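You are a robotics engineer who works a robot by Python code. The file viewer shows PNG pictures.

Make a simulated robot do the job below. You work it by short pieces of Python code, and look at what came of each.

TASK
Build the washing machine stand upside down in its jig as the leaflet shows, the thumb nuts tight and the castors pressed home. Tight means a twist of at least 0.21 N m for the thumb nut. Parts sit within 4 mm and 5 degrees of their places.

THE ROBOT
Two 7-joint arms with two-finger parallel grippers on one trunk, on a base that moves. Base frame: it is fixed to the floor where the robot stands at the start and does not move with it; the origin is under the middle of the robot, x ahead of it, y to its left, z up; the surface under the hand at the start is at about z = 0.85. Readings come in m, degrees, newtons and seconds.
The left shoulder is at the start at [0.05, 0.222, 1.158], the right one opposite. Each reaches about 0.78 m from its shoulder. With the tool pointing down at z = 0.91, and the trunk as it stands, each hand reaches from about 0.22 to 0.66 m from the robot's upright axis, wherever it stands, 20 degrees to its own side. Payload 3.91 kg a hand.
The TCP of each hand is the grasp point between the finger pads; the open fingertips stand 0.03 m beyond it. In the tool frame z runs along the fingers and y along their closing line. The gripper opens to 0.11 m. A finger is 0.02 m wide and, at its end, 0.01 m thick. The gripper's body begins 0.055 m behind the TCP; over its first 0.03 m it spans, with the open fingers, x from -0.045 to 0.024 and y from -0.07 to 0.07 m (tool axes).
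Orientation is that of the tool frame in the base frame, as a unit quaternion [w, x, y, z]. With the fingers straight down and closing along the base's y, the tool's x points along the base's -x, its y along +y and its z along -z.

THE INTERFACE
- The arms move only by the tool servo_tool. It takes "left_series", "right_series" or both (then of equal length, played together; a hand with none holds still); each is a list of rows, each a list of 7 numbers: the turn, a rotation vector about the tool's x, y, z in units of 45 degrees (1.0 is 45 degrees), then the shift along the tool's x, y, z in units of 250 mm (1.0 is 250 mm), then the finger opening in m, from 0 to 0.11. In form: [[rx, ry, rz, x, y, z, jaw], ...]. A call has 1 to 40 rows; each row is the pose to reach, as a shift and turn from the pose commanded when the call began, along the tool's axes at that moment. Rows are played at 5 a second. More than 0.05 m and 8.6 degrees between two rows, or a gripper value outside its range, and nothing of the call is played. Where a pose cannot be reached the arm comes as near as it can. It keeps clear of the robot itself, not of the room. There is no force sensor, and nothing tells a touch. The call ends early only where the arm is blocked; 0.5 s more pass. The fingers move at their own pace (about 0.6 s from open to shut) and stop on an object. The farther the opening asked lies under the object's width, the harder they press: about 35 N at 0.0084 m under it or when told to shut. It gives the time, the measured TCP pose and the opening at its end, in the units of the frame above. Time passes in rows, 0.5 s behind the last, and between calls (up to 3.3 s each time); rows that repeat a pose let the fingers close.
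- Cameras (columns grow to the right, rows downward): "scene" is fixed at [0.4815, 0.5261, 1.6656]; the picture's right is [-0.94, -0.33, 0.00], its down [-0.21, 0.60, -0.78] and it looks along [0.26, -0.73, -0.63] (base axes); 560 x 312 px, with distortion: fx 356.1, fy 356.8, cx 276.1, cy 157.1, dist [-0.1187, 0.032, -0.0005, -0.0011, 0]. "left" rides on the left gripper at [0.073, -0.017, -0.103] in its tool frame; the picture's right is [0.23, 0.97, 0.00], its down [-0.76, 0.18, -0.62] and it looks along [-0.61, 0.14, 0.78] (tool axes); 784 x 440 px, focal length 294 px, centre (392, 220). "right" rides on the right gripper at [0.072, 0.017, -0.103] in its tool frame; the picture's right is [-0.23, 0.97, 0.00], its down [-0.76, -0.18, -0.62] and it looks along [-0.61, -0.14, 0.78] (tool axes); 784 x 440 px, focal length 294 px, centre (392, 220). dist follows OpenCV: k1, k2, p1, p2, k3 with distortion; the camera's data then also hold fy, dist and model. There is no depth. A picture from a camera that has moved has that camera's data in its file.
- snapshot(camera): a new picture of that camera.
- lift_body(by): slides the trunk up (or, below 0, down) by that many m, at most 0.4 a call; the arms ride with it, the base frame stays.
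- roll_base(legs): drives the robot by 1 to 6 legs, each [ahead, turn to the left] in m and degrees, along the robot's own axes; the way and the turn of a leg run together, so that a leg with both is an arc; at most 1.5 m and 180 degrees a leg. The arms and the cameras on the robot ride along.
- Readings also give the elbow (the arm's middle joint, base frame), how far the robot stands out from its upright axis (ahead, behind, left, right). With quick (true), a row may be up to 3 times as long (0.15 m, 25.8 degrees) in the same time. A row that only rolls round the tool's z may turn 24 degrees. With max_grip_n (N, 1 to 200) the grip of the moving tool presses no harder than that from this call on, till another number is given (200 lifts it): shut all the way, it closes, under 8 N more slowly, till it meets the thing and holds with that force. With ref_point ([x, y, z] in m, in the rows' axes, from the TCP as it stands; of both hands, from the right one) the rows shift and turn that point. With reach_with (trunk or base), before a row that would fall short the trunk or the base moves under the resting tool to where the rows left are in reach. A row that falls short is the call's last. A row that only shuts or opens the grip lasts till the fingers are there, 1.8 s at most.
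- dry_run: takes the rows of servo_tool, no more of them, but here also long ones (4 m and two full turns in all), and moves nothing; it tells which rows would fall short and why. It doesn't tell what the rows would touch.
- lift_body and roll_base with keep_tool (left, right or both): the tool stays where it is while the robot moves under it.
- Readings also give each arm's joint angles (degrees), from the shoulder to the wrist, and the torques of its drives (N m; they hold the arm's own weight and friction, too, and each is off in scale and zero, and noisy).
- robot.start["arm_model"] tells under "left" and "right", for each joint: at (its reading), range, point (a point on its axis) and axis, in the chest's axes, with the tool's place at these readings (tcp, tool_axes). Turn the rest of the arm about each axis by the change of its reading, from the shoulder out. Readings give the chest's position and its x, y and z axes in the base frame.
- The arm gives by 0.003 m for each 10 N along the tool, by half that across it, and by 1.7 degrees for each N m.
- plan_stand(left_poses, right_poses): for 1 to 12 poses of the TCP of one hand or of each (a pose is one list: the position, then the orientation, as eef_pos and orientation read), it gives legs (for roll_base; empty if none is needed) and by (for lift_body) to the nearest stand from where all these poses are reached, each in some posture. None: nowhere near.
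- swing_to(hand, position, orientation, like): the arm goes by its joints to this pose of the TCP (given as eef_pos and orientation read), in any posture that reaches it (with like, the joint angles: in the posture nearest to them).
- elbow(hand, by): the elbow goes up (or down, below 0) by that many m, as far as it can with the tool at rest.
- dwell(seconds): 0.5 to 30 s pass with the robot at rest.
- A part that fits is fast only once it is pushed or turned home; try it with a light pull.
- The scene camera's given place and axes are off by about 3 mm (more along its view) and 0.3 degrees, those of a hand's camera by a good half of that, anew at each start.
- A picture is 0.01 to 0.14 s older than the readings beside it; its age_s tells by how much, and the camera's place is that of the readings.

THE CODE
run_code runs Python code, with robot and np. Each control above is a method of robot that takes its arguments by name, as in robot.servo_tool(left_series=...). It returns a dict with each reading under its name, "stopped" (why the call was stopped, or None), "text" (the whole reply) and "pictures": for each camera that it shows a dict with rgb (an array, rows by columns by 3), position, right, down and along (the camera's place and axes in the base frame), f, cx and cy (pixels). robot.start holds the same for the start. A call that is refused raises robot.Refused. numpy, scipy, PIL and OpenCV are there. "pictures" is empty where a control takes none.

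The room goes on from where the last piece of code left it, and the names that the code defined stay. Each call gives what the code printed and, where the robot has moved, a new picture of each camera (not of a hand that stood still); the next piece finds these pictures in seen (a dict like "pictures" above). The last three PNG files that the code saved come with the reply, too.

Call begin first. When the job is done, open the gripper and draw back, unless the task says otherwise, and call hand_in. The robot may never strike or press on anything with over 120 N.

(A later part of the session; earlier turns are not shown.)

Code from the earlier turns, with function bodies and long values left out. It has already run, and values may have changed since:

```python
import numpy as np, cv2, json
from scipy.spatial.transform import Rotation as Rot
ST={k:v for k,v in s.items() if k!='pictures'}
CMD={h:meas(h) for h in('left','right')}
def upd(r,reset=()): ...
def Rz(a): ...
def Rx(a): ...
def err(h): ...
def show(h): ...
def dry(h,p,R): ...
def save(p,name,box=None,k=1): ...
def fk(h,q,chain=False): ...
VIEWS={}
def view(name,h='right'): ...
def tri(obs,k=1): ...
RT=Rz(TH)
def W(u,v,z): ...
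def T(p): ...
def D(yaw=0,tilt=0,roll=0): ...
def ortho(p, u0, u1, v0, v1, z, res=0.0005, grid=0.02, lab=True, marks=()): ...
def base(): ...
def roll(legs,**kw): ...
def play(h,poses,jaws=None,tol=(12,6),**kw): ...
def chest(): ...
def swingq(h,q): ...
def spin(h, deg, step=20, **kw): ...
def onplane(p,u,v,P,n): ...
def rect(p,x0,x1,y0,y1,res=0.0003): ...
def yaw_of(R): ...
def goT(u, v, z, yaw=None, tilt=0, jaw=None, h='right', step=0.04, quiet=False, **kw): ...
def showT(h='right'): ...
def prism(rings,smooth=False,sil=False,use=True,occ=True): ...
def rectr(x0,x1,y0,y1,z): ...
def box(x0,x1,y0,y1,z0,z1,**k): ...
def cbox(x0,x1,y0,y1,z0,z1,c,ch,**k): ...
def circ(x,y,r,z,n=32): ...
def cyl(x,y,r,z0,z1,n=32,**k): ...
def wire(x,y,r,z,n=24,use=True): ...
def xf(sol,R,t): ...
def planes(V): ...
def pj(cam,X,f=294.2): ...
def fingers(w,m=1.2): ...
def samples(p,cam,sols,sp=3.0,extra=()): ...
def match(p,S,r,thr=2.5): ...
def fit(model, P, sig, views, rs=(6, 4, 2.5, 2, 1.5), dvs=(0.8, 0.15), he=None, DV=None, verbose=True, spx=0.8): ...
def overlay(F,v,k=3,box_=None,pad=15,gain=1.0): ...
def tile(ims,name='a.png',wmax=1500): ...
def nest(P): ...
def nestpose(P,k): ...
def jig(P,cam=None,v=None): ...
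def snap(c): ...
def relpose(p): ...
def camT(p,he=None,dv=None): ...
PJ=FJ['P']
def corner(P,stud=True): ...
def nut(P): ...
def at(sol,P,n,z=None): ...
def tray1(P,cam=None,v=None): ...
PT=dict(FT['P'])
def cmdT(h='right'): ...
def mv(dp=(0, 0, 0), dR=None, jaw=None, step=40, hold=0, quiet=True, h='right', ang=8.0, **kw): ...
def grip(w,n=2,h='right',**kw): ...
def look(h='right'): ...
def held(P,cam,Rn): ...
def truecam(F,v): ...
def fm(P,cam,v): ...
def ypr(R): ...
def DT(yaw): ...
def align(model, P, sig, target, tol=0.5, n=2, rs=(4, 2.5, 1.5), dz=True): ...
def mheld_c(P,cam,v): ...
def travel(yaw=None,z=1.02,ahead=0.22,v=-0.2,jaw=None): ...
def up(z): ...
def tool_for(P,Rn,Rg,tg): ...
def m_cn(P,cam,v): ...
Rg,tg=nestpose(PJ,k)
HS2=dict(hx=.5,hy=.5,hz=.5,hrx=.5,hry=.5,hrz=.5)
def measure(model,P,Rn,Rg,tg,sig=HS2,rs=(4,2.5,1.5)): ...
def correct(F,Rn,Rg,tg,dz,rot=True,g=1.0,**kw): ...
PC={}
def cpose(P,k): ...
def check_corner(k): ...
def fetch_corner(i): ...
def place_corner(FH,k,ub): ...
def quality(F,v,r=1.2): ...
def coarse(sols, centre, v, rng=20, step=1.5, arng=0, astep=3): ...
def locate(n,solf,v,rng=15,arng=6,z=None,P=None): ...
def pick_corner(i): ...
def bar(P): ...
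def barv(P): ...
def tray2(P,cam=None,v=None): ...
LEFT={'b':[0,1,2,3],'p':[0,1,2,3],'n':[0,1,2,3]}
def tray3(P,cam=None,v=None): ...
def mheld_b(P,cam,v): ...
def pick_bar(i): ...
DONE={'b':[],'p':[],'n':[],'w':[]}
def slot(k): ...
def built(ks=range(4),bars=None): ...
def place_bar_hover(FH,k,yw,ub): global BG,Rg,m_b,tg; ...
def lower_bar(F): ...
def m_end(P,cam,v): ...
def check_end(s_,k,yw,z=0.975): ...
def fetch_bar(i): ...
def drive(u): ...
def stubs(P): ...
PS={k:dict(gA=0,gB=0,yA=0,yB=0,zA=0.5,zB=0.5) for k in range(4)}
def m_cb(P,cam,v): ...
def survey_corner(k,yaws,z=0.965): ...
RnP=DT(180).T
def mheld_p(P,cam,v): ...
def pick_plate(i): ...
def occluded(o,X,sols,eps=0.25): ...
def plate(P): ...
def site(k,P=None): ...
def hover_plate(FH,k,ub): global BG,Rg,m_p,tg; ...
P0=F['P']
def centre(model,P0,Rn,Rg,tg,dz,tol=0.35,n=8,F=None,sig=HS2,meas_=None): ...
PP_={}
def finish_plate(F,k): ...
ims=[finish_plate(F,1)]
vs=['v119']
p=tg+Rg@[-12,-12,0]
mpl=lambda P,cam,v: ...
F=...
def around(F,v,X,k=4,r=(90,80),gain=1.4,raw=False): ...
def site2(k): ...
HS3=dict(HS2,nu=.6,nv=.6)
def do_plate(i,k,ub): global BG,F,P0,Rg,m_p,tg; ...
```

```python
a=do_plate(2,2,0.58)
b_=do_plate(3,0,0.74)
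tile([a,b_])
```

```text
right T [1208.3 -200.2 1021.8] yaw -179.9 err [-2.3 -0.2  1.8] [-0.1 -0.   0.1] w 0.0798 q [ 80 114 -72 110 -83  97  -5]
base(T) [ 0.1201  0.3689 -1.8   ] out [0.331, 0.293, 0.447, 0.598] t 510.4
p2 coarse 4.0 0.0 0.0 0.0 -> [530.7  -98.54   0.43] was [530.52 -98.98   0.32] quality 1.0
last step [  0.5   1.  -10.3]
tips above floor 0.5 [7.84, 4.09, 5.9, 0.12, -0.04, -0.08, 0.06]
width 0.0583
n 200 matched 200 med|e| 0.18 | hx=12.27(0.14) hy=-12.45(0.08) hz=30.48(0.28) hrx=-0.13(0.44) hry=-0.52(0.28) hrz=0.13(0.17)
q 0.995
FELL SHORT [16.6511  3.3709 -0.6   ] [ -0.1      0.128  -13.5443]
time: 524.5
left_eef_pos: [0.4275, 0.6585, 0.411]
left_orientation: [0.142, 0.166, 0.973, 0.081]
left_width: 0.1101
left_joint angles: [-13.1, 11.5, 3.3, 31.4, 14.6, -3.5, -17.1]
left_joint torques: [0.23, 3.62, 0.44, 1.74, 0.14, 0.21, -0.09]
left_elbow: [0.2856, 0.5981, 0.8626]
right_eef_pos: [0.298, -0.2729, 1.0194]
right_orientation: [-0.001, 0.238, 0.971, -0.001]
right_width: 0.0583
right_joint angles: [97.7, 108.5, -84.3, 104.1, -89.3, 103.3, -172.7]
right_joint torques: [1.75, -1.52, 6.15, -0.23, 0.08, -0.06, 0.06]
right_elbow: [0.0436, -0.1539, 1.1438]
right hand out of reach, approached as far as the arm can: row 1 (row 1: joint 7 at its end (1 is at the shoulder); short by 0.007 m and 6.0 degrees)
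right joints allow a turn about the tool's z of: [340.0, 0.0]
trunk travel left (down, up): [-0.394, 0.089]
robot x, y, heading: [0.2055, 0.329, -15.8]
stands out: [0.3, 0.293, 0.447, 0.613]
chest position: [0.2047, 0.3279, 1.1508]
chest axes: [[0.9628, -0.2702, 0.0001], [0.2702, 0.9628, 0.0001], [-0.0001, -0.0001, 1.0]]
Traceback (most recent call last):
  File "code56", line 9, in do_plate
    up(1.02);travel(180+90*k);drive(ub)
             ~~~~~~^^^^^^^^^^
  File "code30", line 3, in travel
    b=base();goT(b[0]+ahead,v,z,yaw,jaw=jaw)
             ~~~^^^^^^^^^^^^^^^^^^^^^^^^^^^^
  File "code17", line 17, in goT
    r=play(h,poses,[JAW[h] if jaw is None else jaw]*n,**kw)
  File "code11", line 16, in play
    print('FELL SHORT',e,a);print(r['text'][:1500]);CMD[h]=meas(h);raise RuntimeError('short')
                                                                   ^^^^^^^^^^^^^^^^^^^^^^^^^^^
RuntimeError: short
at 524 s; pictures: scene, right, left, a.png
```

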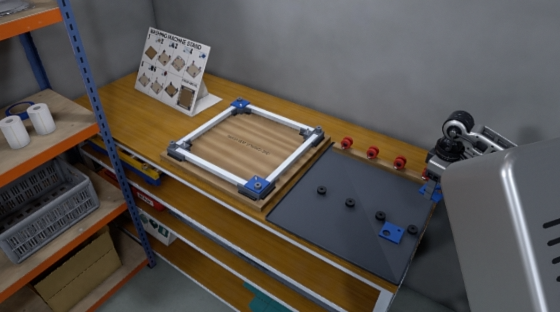

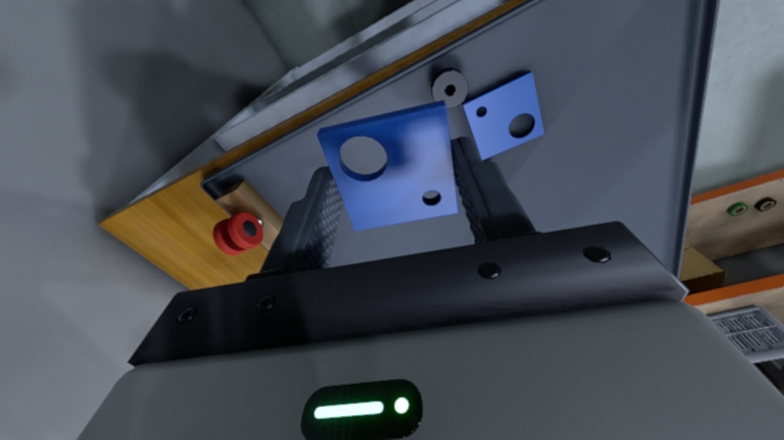

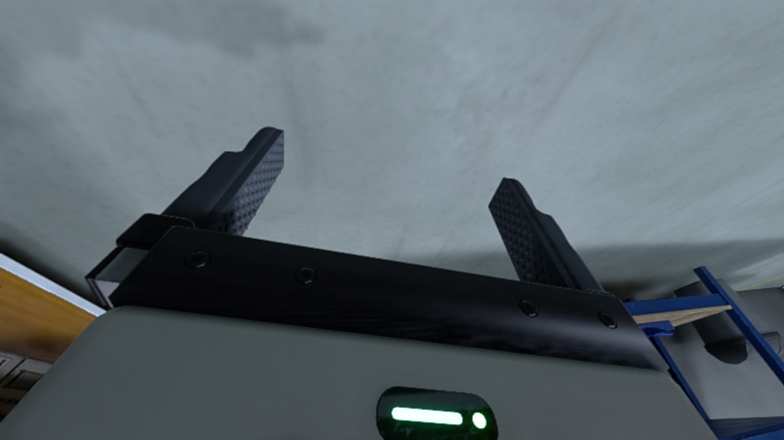

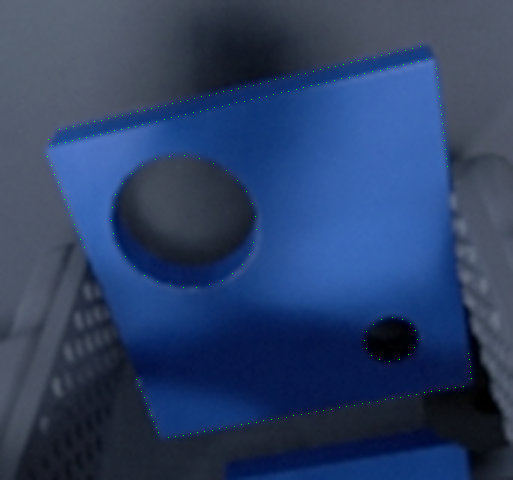

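```python
def put_plate(FHP,k,ub):
    global Rg,tg,m_p,BG,P0,F
    up(1.02);travel([180,270,90,90][k]);drive(ub)
    Rg,tg=cpose(dict(PC[k],dz=0.4),k);tg=tg+[0,0,45]
    tp,tR=tool_for(FHP,RnP,Rg,tg)
    if k==2: goT(tp[0]/1000,tp[1]/1000,1.0,60,quiet=True)
    goT(tp[0]/1000,tp[1]/1000,1.0,yaw_of(RT@tR));mv((0,0,tp[2]+10-1000))
    N_,C_=site2(k);BG=N_+C_
    m_p=lambda P,cam,v: xf(N_,np.eye(3),np.array([P['nu'],P['nv'],0]))+C_+xf(plate(P),*held(P,cam,RnP))
    P0=dict(FHP,nu=0,nv=0,hrx=0,hry=0)
    F=measure(m_p,P0,RnP,Rg,tg,sig=HS3,rs=(6,4,2.5,1.5));print('q',quality(F,F['v']));assert quality(F,F['v'])>0.6
    correct(F,RnP,Rg,tg,3.5)
    F=centre(m_p,P0,RnP,Rg,tg,2.0,sig=HS3)
    z0=F['e'][2];mv((0,0,-5),step=2.5);F=measure(m_p,P0,RnP,Rg,tg,sig=HS3);print(ST['right_joint torques'])
    assert F['e'][2]<-1.6 and abs(F['er'][:2]).max()<1.5
    mv(-(F['e']-[0,0,-11])*[.4,.4,1],step=4);F=measure(m_p,P0,RnP,Rg,tg,sig=HS3);assert F['e'][2]<-9.3
    mv(-(F['e']-[0,0,-18.7])*[.4,.4,1],step=4);F=measure(m_p,P0,RnP,Rg,tg,sig=HS3);print(ST['right_joint torques']);assert F['e'][2]<-17
    grip(0.075,n=2);mv((0,0,40),step=15);DONE['p'].append(k)
    v=look();F=fit(mpl,dict(u_=0,v_=0,z_=2.3,a_=0,rx=0,ry=0,pt=6.6),dict(u_=1,v_=1,z_=1,a_=2,rx=.5,ry=.5),[v],rs=(4,2.5,1.5),dvs=(0.7,0.12));PP_[k]=F['P']
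    return overlay(F,v,3,(290,20,510,220),gain=1.4)
travel(-100)
a=put_plate(dict(PT,hx=12.27,hy=-12.45,hz=30.7,hrx=0,hry=0,hrz=0.1),2,0.58)
up(1.02);mv(dR=Rz(60));travel(180,jaw=0.08);drive(0.08)
FH=pick_plate(3)
b_=put_plate(FH['P'],0,0.74)
tile([a,b_])
```

```text
right T [ 340.4 -200.4 1020.3] yaw -100.0 err [ 0.6 -0.4  0.3] [ 0.2 -0.2  0. ] w 0.0583 q [ 96 111 -83 104 -89 103 -89]
right T [ 341.  -200.2 1021.1] yaw 89.8 err [ 1.1 -0.2  1.1] [-0.1 -0.2 -0.2] w 0.0583 q [ 93 111 -80 104 -88 102  82]
base(T) [ 0.5735  0.3561 -1.5   ] out [0.293, 0.293, 0.447, 0.662] t 535.0
right T [ 823.  -375.  1000.4] yaw -0.7 err [-2.3  1.8  0.4] [ 0.2 -0.1  0.3] w 0.0583 q [ 84  91 -74  50 -96  98 138]
v138 part-goal [-2.17  0.53 10.21] [0.54 0.   0.09] | hand [ 12.24 -12.2   30.8   -0.35  -0.01   0.14] | DV [-0.5 -0.6  0.7] | tcp-cmd [-2.2  0.2  0.4]
q 0.848585690515807
v139 part-goal [0.64 0.   4.08] [-0.2   0.15 -0.45] | hand [ 12.16 -12.26  30.88  -0.31   0.01   0.11] | DV [-0.3 -0.3  0.7] | tcp-cmd [-1.5  0.3  0.9]
v140 part-goal [ 1.1  -0.18  2.02] [-0.23  0.08 -0.43] | hand [ 12.17 -12.26  30.87  -0.31   0.     0.13] | DV [-0.2 -1.4  0.7] | tcp-cmd [-0.7  0.1  0.3]
v141 part-goal [-0.53  0.07  2.11] [-0.19  0.05 -0.34] | hand [ 12.23 -12.28  30.81  -0.34  -0.01   0.08] | DV [ 0.4 -0.7  1.1] | tcp-cmd [-1.6  0.3  0.4]
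v142 part-goal [-0.52  0.16  2.14] [-0.17  0.06 -0.33] | hand [ 12.24 -12.27  30.78  -0.35  -0.     0.08] | DV [ 0.4 -0.6  1.1] | tcp-cmd [-1.9  0.4  0.5]
v143 part-goal [ 0.77 -0.12  2.17] [-0.09  0.11 -0.38] | hand [ 12.18 -12.3   30.88  -0.36  -0.02   0.09] | DV [ 0.3 -0.7  0.2] | tcp-cmd [-1.   0.2  0.7]
v144 part-goal [-0.5   0.03  2.04] [-0.22 -0.04 -0.33] | hand [ 12.21 -12.28  30.82  -0.34  -0.02   0.09] | DV [ 0.4 -0.5  0.8] | tcp-cmd [-1.8  0.3  0.6]
v145 part-goal [-0.38  0.02  1.65] [-0.22  0.05 -0.35] | hand [ 12.21 -12.29  30.82  -0.34   0.01   0.08] | DV [ 0.6 -0.5  0.6] | tcp-cmd [-2.   0.3  0.3]
v146 part-goal [ 0.89 -0.16  1.47] [-0.1   0.09 -0.38] | hand [ 12.21 -12.27  30.83  -0.34  -0.     0.11] | DV [ 0.5 -1.   1.1] | tcp-cmd [-0.9  0.1 -0.1]
v147 part-goal [0.26 0.67 2.85] [-0.24  0.2  -0.35] | hand [ 12.26 -12.29  30.72  -0.32   0.05   0.09] | DV [-0.7 -1.   0.6] | tcp-cmd [-0.9  0.9  0.7]
not centred
v148 part-goal [ 0.18  0.64 -2.67] [-0.07  0.08 -0.41] | hand [ 12.34 -12.22  30.69  -0.34  -0.     0.14] | DV [-0.2 -1.   1.2] | tcp-cmd [-0.9  0.7  0.2]
[3.88, 3.35, 4.47, -0.45, 0.07, -0.07, 0.01]
v149 part-goal [ -0.37   0.03 -10.6 ] [-0.08  0.01 -0.42] | hand [ 12.42 -12.45  30.64  -0.4   -0.06   0.1 ] | DV [ 0.6 -0.6  0.5] | tcp-cmd [-1.3  0.6  0.6]
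v150 part-goal [ -0.24  -0.08 -17.32] [-0.03  0.01 -0.25] | hand [ 12.22 -12.39  30.72  -0.33   0.01   0.01] | DV [ 0.  -1.   0.1] | tcp-cmd [-1.6  0.4  2.1]
[3.24, 3.33, 3.77, -0.72, 0.14, 0.11, -0.03]
width 0.0749
n 681 matched 639 med|e| 0.3 | u_=-0.42(0.20) v_=-0.15(0.12) z_=2.74(0.49) a_=-0.61(0.22) rx=0.02(0.44) ry=0.02(0.36)
right T [ 792.2 -199.1 1019.3] yaw -179.9 err [-1.8  0.9 -0.7] [-0.1  0.1  0.1] w 0.0803 q [ 86 114 -76 108 -86 100  -7]
base(T) [ 0.0774  0.3586 -0.2   ] out [0.331, 0.293, 0.447, 0.605] t 558.4
p3 coarse 4.0 -1.5 0.0 0.0 -> [429.47 -99.29   0.36] was [430.52 -99.57   0.39] quality 1.0
last step [-0.6 -0.4 -9.4]
tips above floor 1.7 [5.23, 3.63, 5.65, -0.18, -0.06, -0.13, -0.02]
width 0.0582
n 198 matched 193 med|e| 0.15 | hx=12.54(0.13) hy=-12.57(0.07) hz=31.50(0.28) hrx=-0.17(0.46) hry=-0.09(0.30) hrz=-0.28(0.17)
q 0.9747474747474747
right T [ 297.1 -200.1 1019.6] yaw -179.8 err [ 0.2 -0.1 -0.4] [-0.1 -0.   0.2] w 0.0582 q [ 87 115 -76 107 -86 100  -8]
base(T) [ 0.7431  0.3514 -1.    ] out [0.322, 0.293, 0.447, 0.613] t 572.6
right T [1185.8  -27.2 1000.1] yaw 178.9 err [-0.8  0.3  0.1] [0.2 0.  0.1] w 0.0582 q [ 84  66 -75  95 -91 100  29]
v156 part-goal [-0.5   0.21 10.26] [-0.37  0.02  0.13] | hand [ 12.5  -12.4   31.81  -0.64  -0.02  -0.35] | DV [ 1.   0.3 -0. ] | tcp-cmd [-0.4  0.3  0.6]
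q 0.878234398782344
v157 part-goal [-0.05 -0.15  3.62] [-0.45  0.14  0.06] | hand [ 12.49 -12.35  31.74  -0.68  -0.15  -0.27] | DV [0.7 0.  0.1] | tcp-cmd [-0.4  0.4  0.7]
v158 part-goal [0.64 0.55 2.26] [-0.32  0.05  0.17] | hand [ 12.51 -12.39  31.77  -0.55  -0.07  -0.35] | DV [ 0.2 -0.1  0.2] | tcp-cmd [0.2 1.  0.5]
v159 part-goal [-0.01 -0.19  2.68] [-0.39  0.06  0.09] | hand [ 12.5  -12.36  31.8   -0.57  -0.07  -0.31] | DV [0.3 0.4 0.7] | tcp-cmd [-0.   0.6  1.2]
v160 part-goal [ 0.09 -0.33 -2.35] [-0.26  0.03  0.14] | hand [ 12.61 -12.3   31.59  -0.48  -0.03  -0.34] | DV [ 0.8  0.4 -0.2] | tcp-cmd [-0.   0.5  0.9]
[9.71, 1.51, 6.04, 0.21, -0.03, -0.11, 0.02]
v161 part-goal [  0.02  -0.29 -10.64] [-0.01 -0.    0.22] | hand [ 12.66 -12.26  31.56  -0.22   0.05  -0.38] | DV [0.3 0.4 0.2] | tcp-cmd [-0.1  0.5  1.2]
v162 part-goal [  0.05  -0.23 -18.25] [0.02 0.06 0.17] | hand [ 12.51 -12.24  31.62  -0.29  -0.15  -0.36] | DV [ 0.5 -0.1  0.1] | tcp-cmd [0.  0.4 1.7]
[9.29, 1.37, 5.72, 0.07, -0.07, -0.05, 0.02]
width 0.0749
n 715 matched 679 med|e| 0.28 | u_=0.01(0.18) v_=0.11(0.11) z_=2.47(0.42) a_=-0.19(0.19) rx=-0.06(0.42) ry=0.03(0.34)
at 582 s; pictures: scene, right, left, a.png
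```

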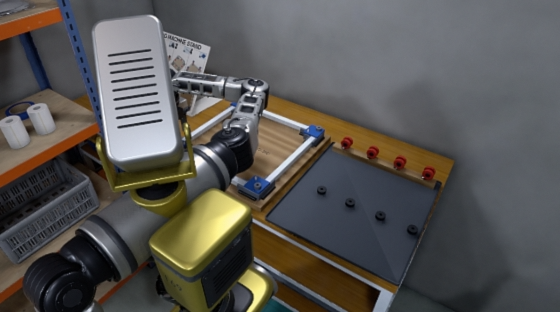

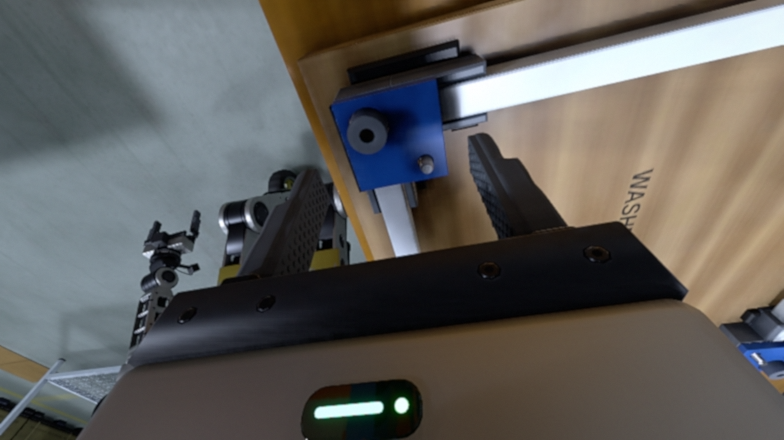

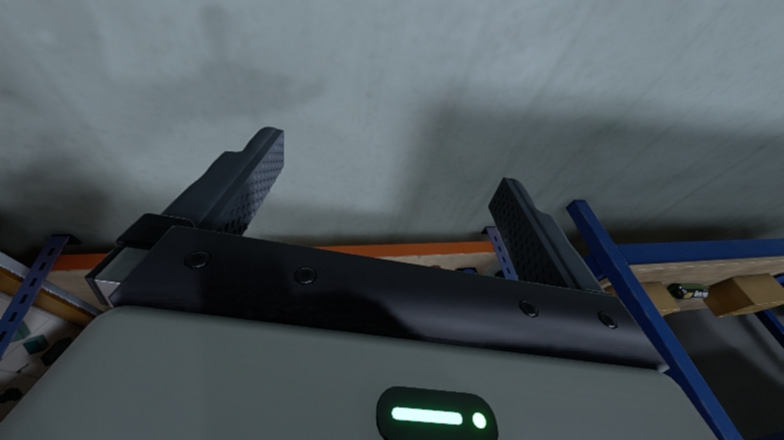

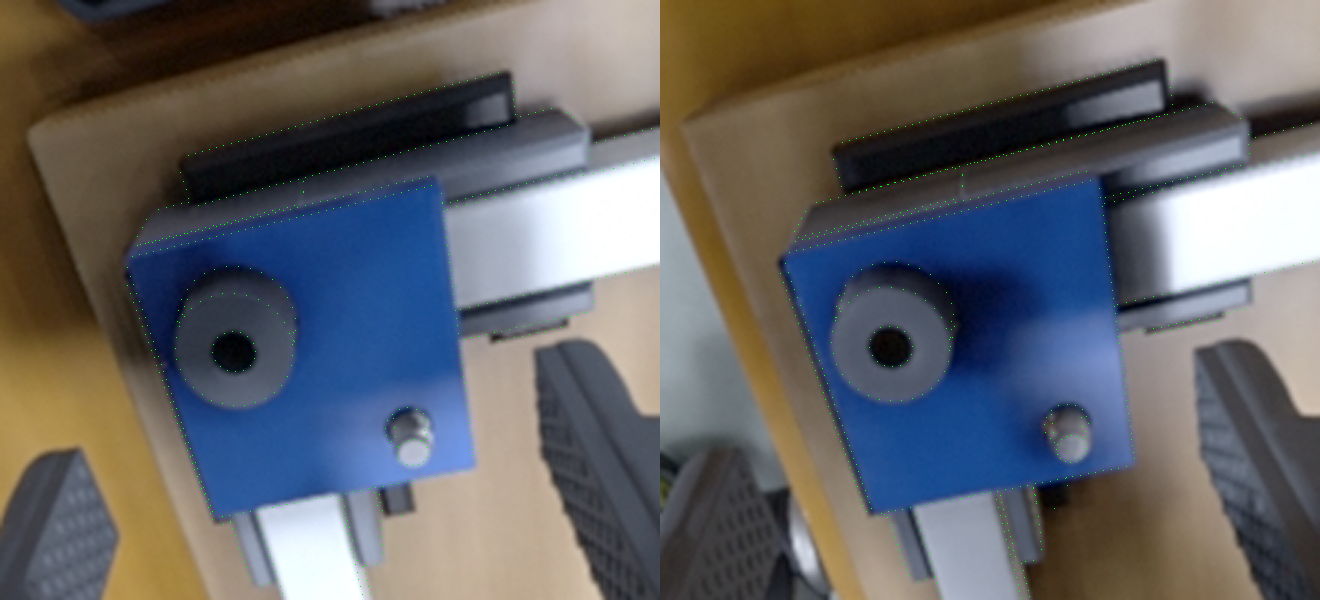

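```python
up(1.02);travel(180,jaw=0.11);drive(0.25)
NVW=[]
for (du,dv,z,yw,tl) in[(0,0,0.905,180,0),(0,0,0.905,-90,0),(0.0,-0.0,0.905,90,0),(-0.01,0.03,0.905,-75,35)]:
    goT(PT['n0u']/1000+du,PT['n0v']/1000+dv,z+0.03,yw,tl,quiet=True);mv((0,0,-30 if tl==0 else -18));NVW.append(look())
mv((0,0,50))
F0=dict(he=None,DV={v:None for v in NVW})
tile([around(F0,v,[PT['n0u'],PT['n0v'],863],k=8,r=(45,45),gain=2.0,raw=True) for v in NVW])
```

```text
right T [ 961.9 -198.  1020.3] yaw 179.9 err [-1.5  2.   0.3] [ 0.4 -0.1 -0.1] w 0.1101 q [ 87 114 -76 109 -85 100  -5]
base(T) [ 0.2549  0.3556 -0.9   ] out [0.327, 0.293, 0.447, 0.613] t 587.7
at 608 s; pictures: scene, right, left, a.png
```

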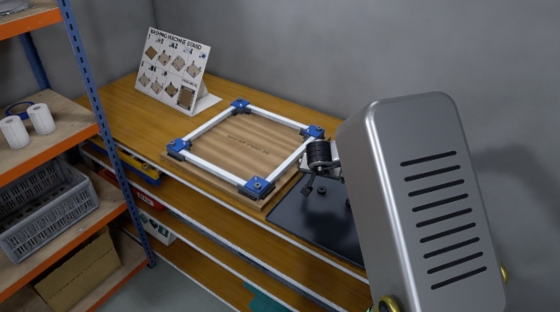

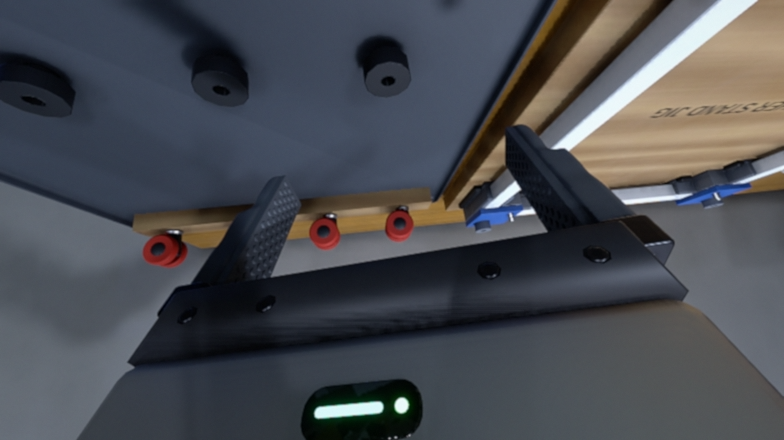

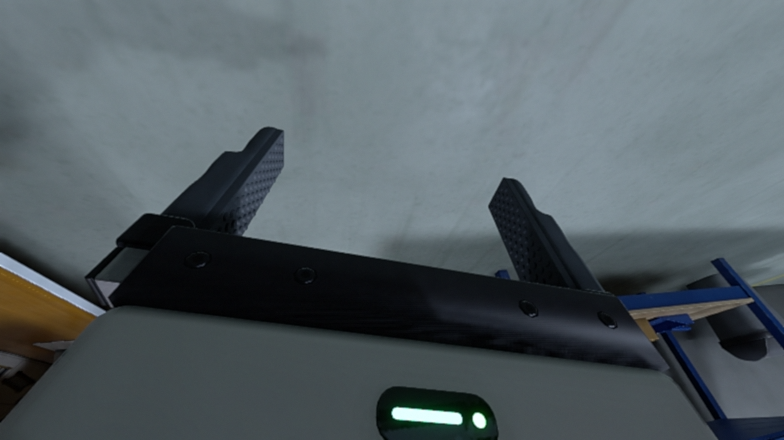

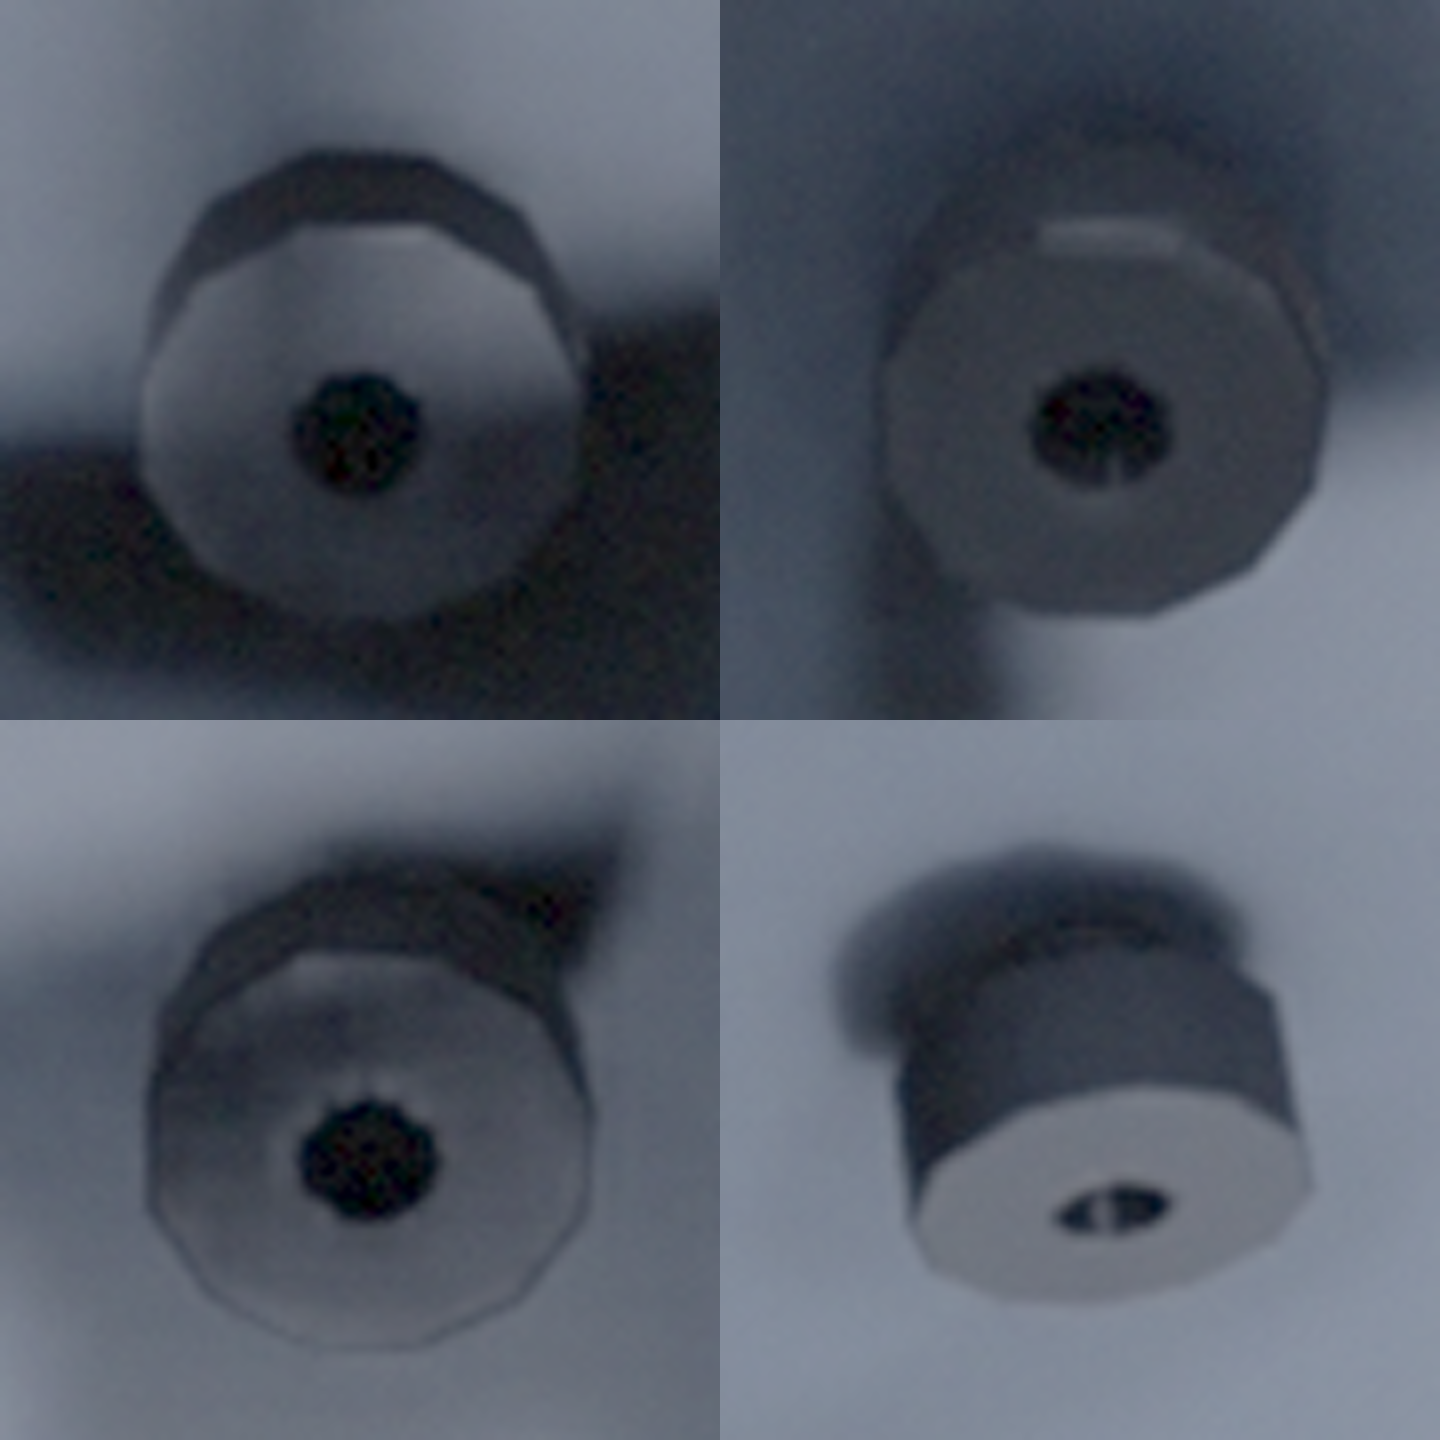

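```python
def gon(r,z,n=12):
    a=np.arange(n)*2*np.pi/n;return np.stack([r*np.cos(a),r*np.sin(a),np.full(n,z)],1)
def nut(P): return [prism([gon(P['nr'],P['nb']),gon(P['nr'],P['nh'])],smooth=True),wire(0,0,P['nr2'],P['nh']+.1,16),cyl(0,0,9,0,P['nb'],16,use=False)]
PT.update(nr=15,nb=6,nh=18,nr2=4.3)
for i in range(4): PT[f'n{i}a']=0.3
LEFT['p']=[];LEFT['b']=[]
sg={f'n{i}{k}':(1 if k!='a' else 5) for i in range(3) for k in'uva'}
FN=fit(tray3,PT,dict(nr=.5,nb=1.5,nh=1,nr2=.4,**sg),NVW+['c6','c7','c8','t2'],rs=(3,2,1.5,1.2),dvs=(0.6,0.12))
for k_ in list(sg)+['nr','nb','nh','nr2']: PT[k_]=FN['P'][k_]
tile([around(FN,v,[PT['n0u'],PT['n0v'],863],k=6,r=(45,45),gain=2.0) for v in(NVW[0],NVW[3])])
```

```text
n 1055 matched 901 med|e| 0.27 | nr=14.90(0.04) nb=6.58(0.35) nh=18.28(0.29) nr2=4.34(0.05) n0u=668.81(0.22) n0v=-146.32(0.22) n0a=0.09(1.34) n1u=568.71(0.21) n1v=-146.82(0.21) n1a=0.08(1.78) n2u=468.73(0.25) n2v=-147.12(0.24) n2a=0.35(1.92)
at 608 s; pictures: a.png
```

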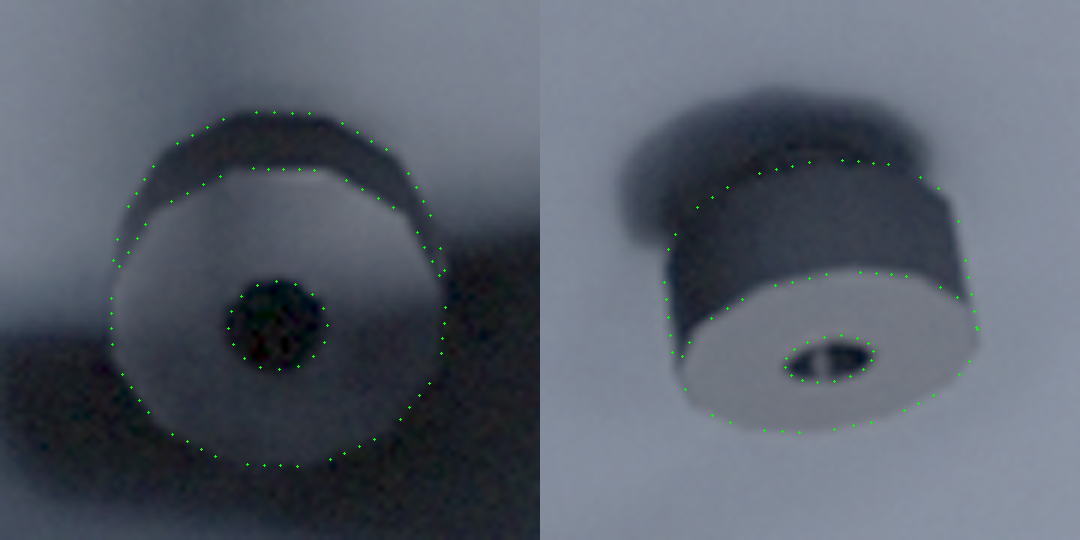

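```python
RnN=DT(195).T
def mheld_n(P,cam,v): return xf(nut(P),*held(P,cam,RnN))
def pick_nut(i):
    n=f'n{i}'
    goT(PT[n+'u']/1000,PT[n+'v']/1000,0.96,195.2,jaw=0.05,quiet=True);mv((0,0,-45))
    F=locate(n,nut,look(),arng=12);assert F['q']>0.5
    if np.hypot(F['P'][n+'u']-PT[n+'u'],F['P'][n+'v']-PT[n+'v'])>2.5:
        print('moved!')
        for k_ in'uva': PT[n+k_]=F['P'][n+k_]
    m=lambda P,cam,v: at(nut(P),P,n)
    goal=np.array([PT[n+'u'],PT[n+'v'],PT['tz']+38.5])
    c=truecam(F,F['v']);mv(np.array([F['P'][n+'u'],F['P'][n+'v'],goal[2]+3])-c[2],DT(195+PT[n+'a'])@c[3].T,jaw=0.042,step=8)
    for it in range(5):
        v=look();F=fit(m,PT,{},[v],rs=(4,2.5,1.5),dvs=(0.7,0.12),verbose=False);c=truecam(F,v);e=goal-c[2];print('off',np.round(e,2),'q',round(quality(F,v),2))
        if np.linalg.norm(e[:2])<0.4 and abs(e[2])<0.8: break
        mv(e*[.6,.6,.9])
    grip(0.0,n=4,max_grip_n=30);assert 0.026<ST['right_width']<0.031
    LEFT['n'].remove(i)
    mv((0,0,30),step=8)
    v=look();F=fit(mheld_n,dict(PT,hx=0,hy=0,hz=38.5,hrx=0,hry=0,hrz=0),dict(hx=1,hy=.5,hz=1,hrx=.5,hry=1,hrz=3),[v],rs=(4,2.5,1.5),dvs=(1e-3,1e-3));q=quality(F,v);print('q',q)
    tile([overlay(F,v,6,(340,110,450,220),gain=2)]);assert q>0.5
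    return F
goT(0.66,-0.14,0.97,-130,0,quiet=True)
FH=pick_nut(0)
```

```text
n0 coarse 3.55 0.0 0.0 9.0 -> [ 668.77 -147.03    6.4 ] was [ 668.81 -146.32    0.09] quality 0.89
off [ 0.38  0.35 -3.97] q 0.59
off [-0.23 -0.22  0.72] q 0.59
width 0.0277
n 57 matched 42 med|e| 0.2 | hx=-0.64(0.50) hy=0.10(0.23) hz=38.39(0.66) hrx=0.05(0.46) hry=-0.03(0.69) hrz=-0.24(2.19)
q 0.7192982456140351
at 617 s; pictures: scene, right, a.png
```

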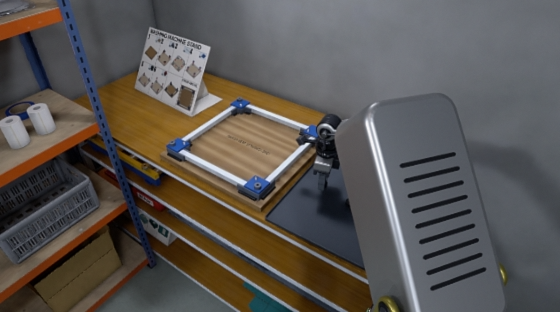

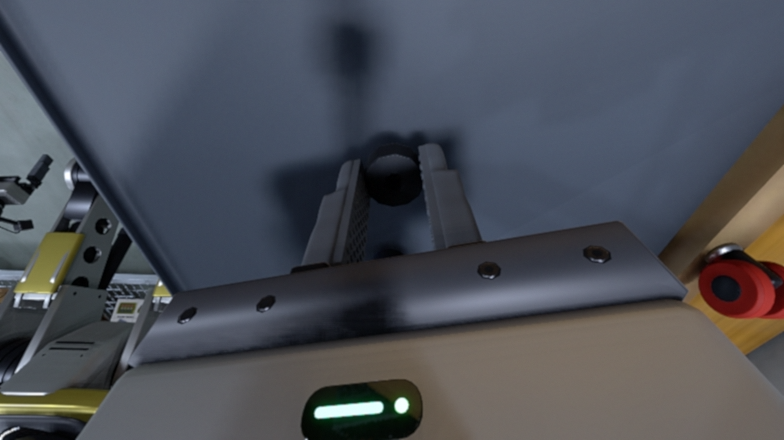

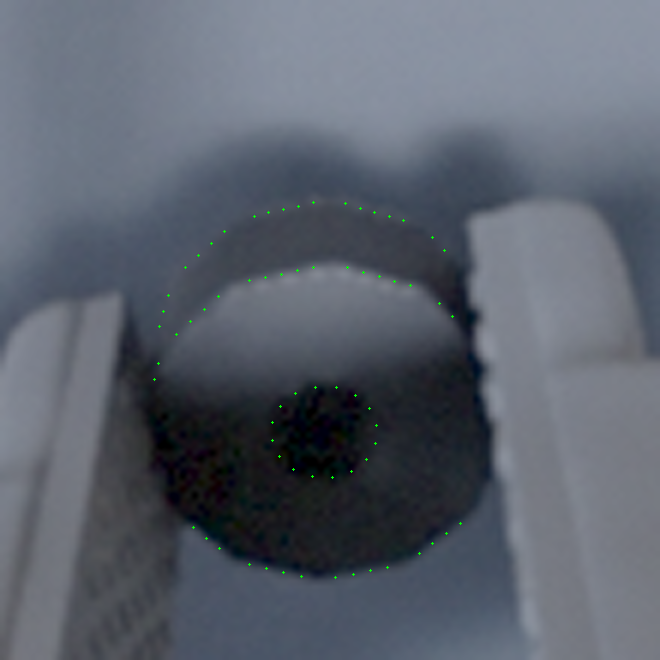

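```python
def site3(k):
    Rc_,tc=cpose(dict(PC[k],dz=0.4),k);P=PP_[k]
    return xf(nest(PJ),*nestpose(PJ,k)),xf(corner(PT)+stubs(PS[k]),Rc_,tc),xf(plate(dict(PT,pt=6.6)),Rc_@Rz(P['a_']),tc+[P['u_'],P['v_'],26.3]),tc+Rc_@[-29,-29,44]
SN=dict(hx=.4,hy=.2,hz=.4,hrz=3,nu=.6,nv=.6,pu=.4,pv=.4)
def setup_nut(k):
    global m_n,tg,Rg,BG,m_s
    N_,C_,P_,tg=site3(k);I=np.eye(3);BG=N_+C_+P_
    m_s=lambda P: xf(N_,I,np.array([P['nu'],P['nv'],0]))+C_+xf(P_,I,np.array([P['pu'],P['pv'],0]))
    m_n=lambda P,cam,v: m_s(P)+xf(nut(P),*held(P,cam,RnN))
def mnut(P=None,sig=None,rs=(4,2.5,1.5),pr=True):
    P=P0 if P is None else P
    v=look();F=fit(m_n,P,sig or SN,[v],rs=rs,dvs=(0.7,0.12),verbose=False);c=truecam(F,v)
    Rh,th=held(F['P'],c,RnN);F['v']=v;F['e']=th-tg;F['c']=c;F['tcp']=c[2]+c[3]@[0,0,38.5]-tg
    if pr: print(v,'nut-stud',np.round(F['e'],2),'tilt',np.round(np.degrees(-c[3][:2,2]),2),'| hand',np.round([F['P'][k] for k in('hx','hy','hz','hrz')],2),'| tcp-cmd',np.round(c[2]-cmdT()[0],1),'q7',ST['right_joint angles'][6],'T',ST['right_joint torques'])
    return F
def torques(n=6):
    out=[]
    for i in range(n): snap('scene') if False else upd(robot.snapshot(camera='scene'));out.append(ST['right_joint torques'])
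    return np.array(out)
k=1;up(1.02);travel(-100);drive(0.39);setup_nut(k)
P0=dict(FH['P'],nu=0,nv=0,pu=0,pv=0,hrx=0,hry=0,hx=-0.4,hz=38.5)
goT(tg[0]/1000,tg[1]/1000,1.0,-10);mv((0,0,tg[2]+38.5+10-1000))
F=mnut(rs=(6,4,2.5,1.5));mv(-(F['e']-[0,0,3]),DT(-10)@F['c'][3].T)
F=centre(None,None,None,None,None,2.0,meas_=mnut,tol=0.45)
print(torques())
tile([overlay(F,F['v'],4,(290,20,510,220),gain=1.6)])
```

```text
right T [ 475.5 -200.4 1019. ] yaw -99.8 err [ 0.9 -0.4 -1. ] [-0.2  0.2  0.2] w 0.0277 q [ 95 113 -81 107 -88 104 -87]
base(T) [ 0.3887  0.3529 -0.9   ] out [0.293, 0.293, 0.447, 0.599] t 621.7
right T [ 846.6  -39.2 1000.3] yaw -10.0 err [-1.  -0.9  0.3] [ 0.  0. -0.] w 0.0277 q [  91   65  -83   89  -90   98 -147]
v172 nut-stud [-1.39 -1.27  9.21] tilt [0.   0.07] | hand [-0.59  0.09 38.54 -0.57] | tcp-cmd [-2.  -1.2 -0.7] q7 -146.6 T [9.86, 0.86, 6.21, 0.2, -0.06, -0.1, 0.03]
v173 nut-stud [-0.22 -0.59  3.41] tilt [0.02 0.06] | hand [-0.55  0.09 38.52 -0.5 ] | tcp-cmd [-2.1 -1.8 -0.4] q7 -146.6 T [10.25, 1.03, 6.07, 0.27, 0.03, -0.05, 0.03]
v174 nut-stud [ 0.53 -0.02  2.39] tilt [0.06 0.1 ] | hand [-0.54  0.09 38.52 -0.43] | tcp-cmd [-1.5 -1.6 -0.4] q7 -146.6 T [10.04, 0.2, 5.88, -0.27, -0.06, -0.04, 0.05]
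v175 nut-stud [-0.2   0.13  2.19] tilt [0.01 0.08] | hand [-0.55  0.09 38.52 -0.55] | tcp-cmd [-2.  -1.4 -0.3] q7 -146.5 T [10.0, 0.26, 6.13, -0.22, 0.1, 0.04, -0.02]
[[10.    0.26  6.13 -0.22  0.1   0.04 -0.02]
 [10.    0.26  6.13 -0.22  0.1   0.04 -0.02]
 [10.    0.26  6.13 -0.22  0.1   0.04 -0.02]
 [10.    0.26  6.13 -0.22  0.1   0.04 -0.02]
 [10.    0.26  6.13 -0.22  0.1   0.04 -0.02]
 [10.    0.26  6.13 -0.22  0.1   0.04 -0.02]]
at 627 s; pictures: scene, right, left, a.png
```

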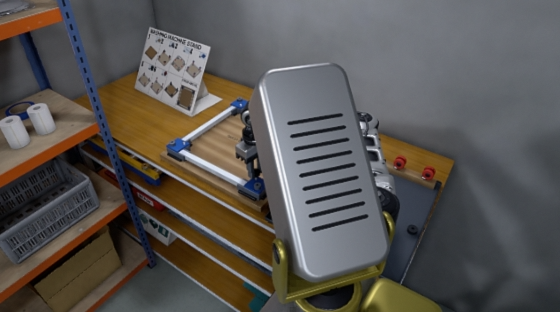

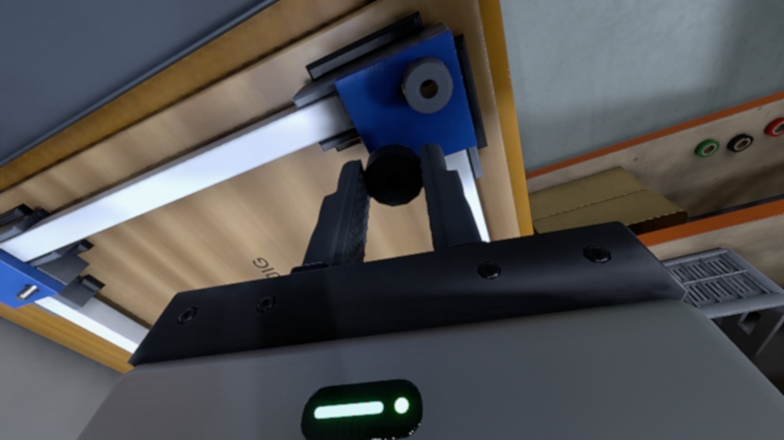

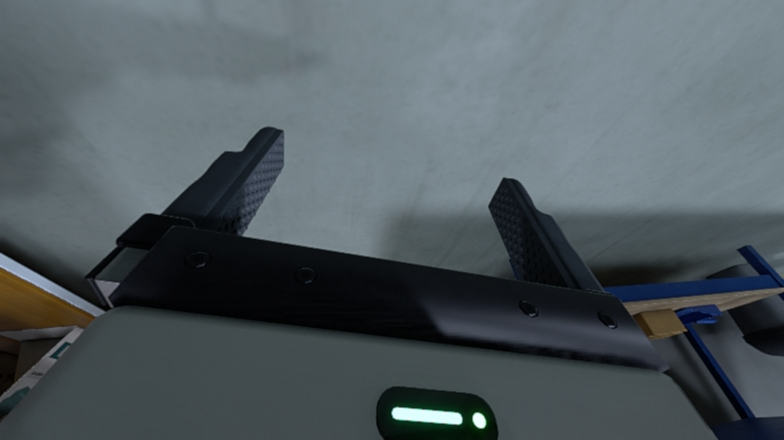

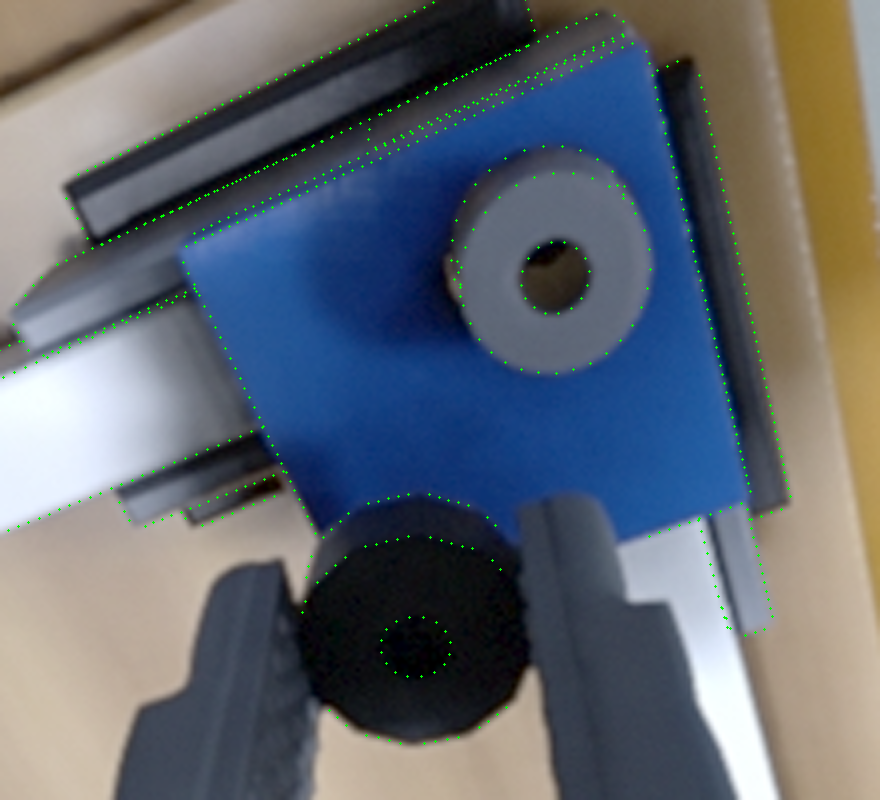

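```python
def fz():
    # rough vertical force on the tool from the drive torques is judged from their change; here just the Jacobian
    P,Tt,pts,axs=fk('right',ST['right_joint angles'],True);return np.array([np.cross(a,P-p)[2] for a,p in zip(axs,pts)])
print(fz())
T0=np.array(ST['right_joint torques']);off0=(F['c'][2]-cmdT()[0])[2]
for i in range(10):
    mv((0,0,-1.5));F=mnut()
    if (F['c'][2]-cmdT()[0])[2]-off0>1.3: break
```

```text
[ 0.4138  0.0073  0.308   0.0059 -0.0003 -0.0002  0.    ]
v176 nut-stud [-0.07  0.24  0.78] tilt [0.03 0.13] | hand [-0.54  0.09 38.52 -0.32] | tcp-cmd [-1.8 -1.3 -0.2] q7 -146.5 T [9.97, 0.51, 5.95, 0.18, -0.02, -0.1, 0.04]
v177 nut-stud [-0.05  0.27 -0.49] tilt [-0.02  0.06] | hand [-0.52  0.09 38.51 -0.37] | tcp-cmd [-1.8 -1.3 -0. ] q7 -146.5 T [10.04, 0.59, 5.96, -0.11, -0.02, -0.09, 0.02]
v178 nut-stud [-0.06  0.22 -1.82] tilt [0.02 0.08] | hand [-0.51  0.09 38.5  -0.35] | tcp-cmd [-1.8 -1.4  0.2] q7 -146.5 T [10.01, 0.44, 5.93, 0.06, -0.02, -0.11, 0.04]
v179 nut-stud [-0.08  0.23 -3.29] tilt [-0.03  0.1 ] | hand [-0.49  0.09 38.49 -0.34] | tcp-cmd [-1.8 -1.3  0.2] q7 -146.5 T [9.99, 0.32, 5.99, 0.02, 0.0, -0.08, 0.03]
v180 nut-stud [-0.34  0.08 -5.54] tilt [-0.07  0.01] | hand [-0.46  0.1  38.49 -0.34] | tcp-cmd [-2.1 -1.6 -0.6] q7 -146.5 T [11.23, 0.61, 6.49, 0.78, 0.38, 0.1, 0.07]
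v181 nut-stud [-0.4   0.08 -5.44] tilt [-0.07  0.1 ] | hand [-0.46  0.09 38.48 -0.42] | tcp-cmd [-2.1 -1.5  1. ] q7 -146.4 T [9.73, 0.09, 6.17, 0.8, 0.52, -0.1, 0.03]
at 631 s; pictures: scene, right
```

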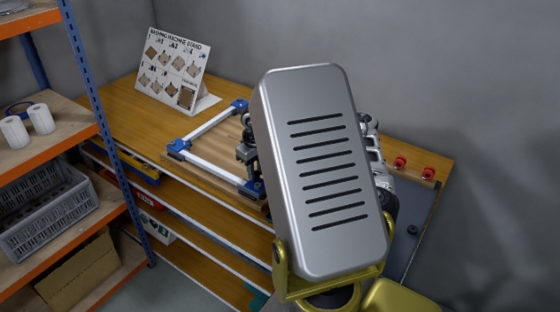

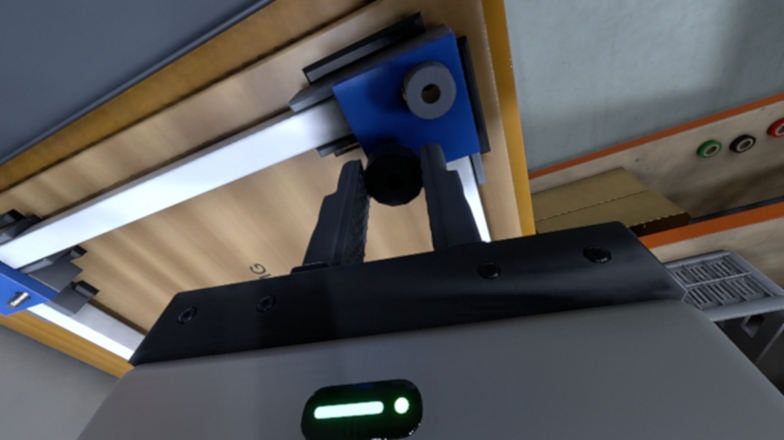

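```python
def screw(deg,dz=0,step=20,hold=0,dxy=(0,0),**kw):
    p,R=CMD['right'];n=max(1,int(np.ceil(abs(deg)/step)));d=RT@np.array([dxy[0],dxy[1],dz])/1000
    return play('right',[(p+d*i/n,Rz(-deg*i/n)@R) for i in range(1,n+1)]+[(p+d,Rz(-deg)@R)]*hold,tol=(12,15),**kw)
for i in range(5):
    screw(60,-0.17);F=mnut();print('   yaw err',np.round(err('right')[1][2],2),ST['right_width'])
```

```text
v182 nut-stud [ 0.12 -0.18 -5.8 ] tilt [-0.28  0.18] | hand [-0.6   0.09 38.55 -0.5 ] | tcp-cmd [-1.6 -1.2  0.9] q7 -86.1 T [10.03, 0.47, 5.99, 0.1, 0.19, 0.06, 0.09]
   yaw err -0.41 0.0276
v183 nut-stud [ 0.39 -0.22 -5.5 ] tilt [-0.05  0.26] | hand [-0.51  0.09 38.47 -0.31] | tcp-cmd [-0.6 -1.2  1.3] q7 -26.2 T [9.68, 0.66, 6.12, 0.71, 0.6, 0.12, 0.09]
   yaw err -0.11 0.0276
v184 nut-stud [ 0.05 -0.12 -6.37] tilt [0.08 0.18] | hand [-0.71  0.05 38.39 -0.24] | tcp-cmd [-0.4 -1.7  0.5] q7 33.8 T [9.53, 0.5, 6.03, 1.02, 0.55, 0.1, 0.08]
   yaw err -0.24 0.0276
v185 nut-stud [ 0.06  0.25 -6.13] tilt [0.18 0.17] | hand [-0.9   0.12 38.32 -0.23] | tcp-cmd [-0.6 -2.1  0.8] q7 93.7 T [10.04, -0.51, 5.94, 0.71, 0.48, -0.13, 0.08]
   yaw err -0.25 0.0276
v186 nut-stud [-0.18 -0.18 -6.85] tilt [0.24 0.16] | hand [-0.34  0.08 38.37 -0.14] | tcp-cmd [-1.4 -2.   0.3] q7 153.7 T [9.92, -0.8, 6.22, 0.68, 0.49, -0.29, 0.08]
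   yaw err -0.36 0.0276
at 636 s; pictures: scene, right
```

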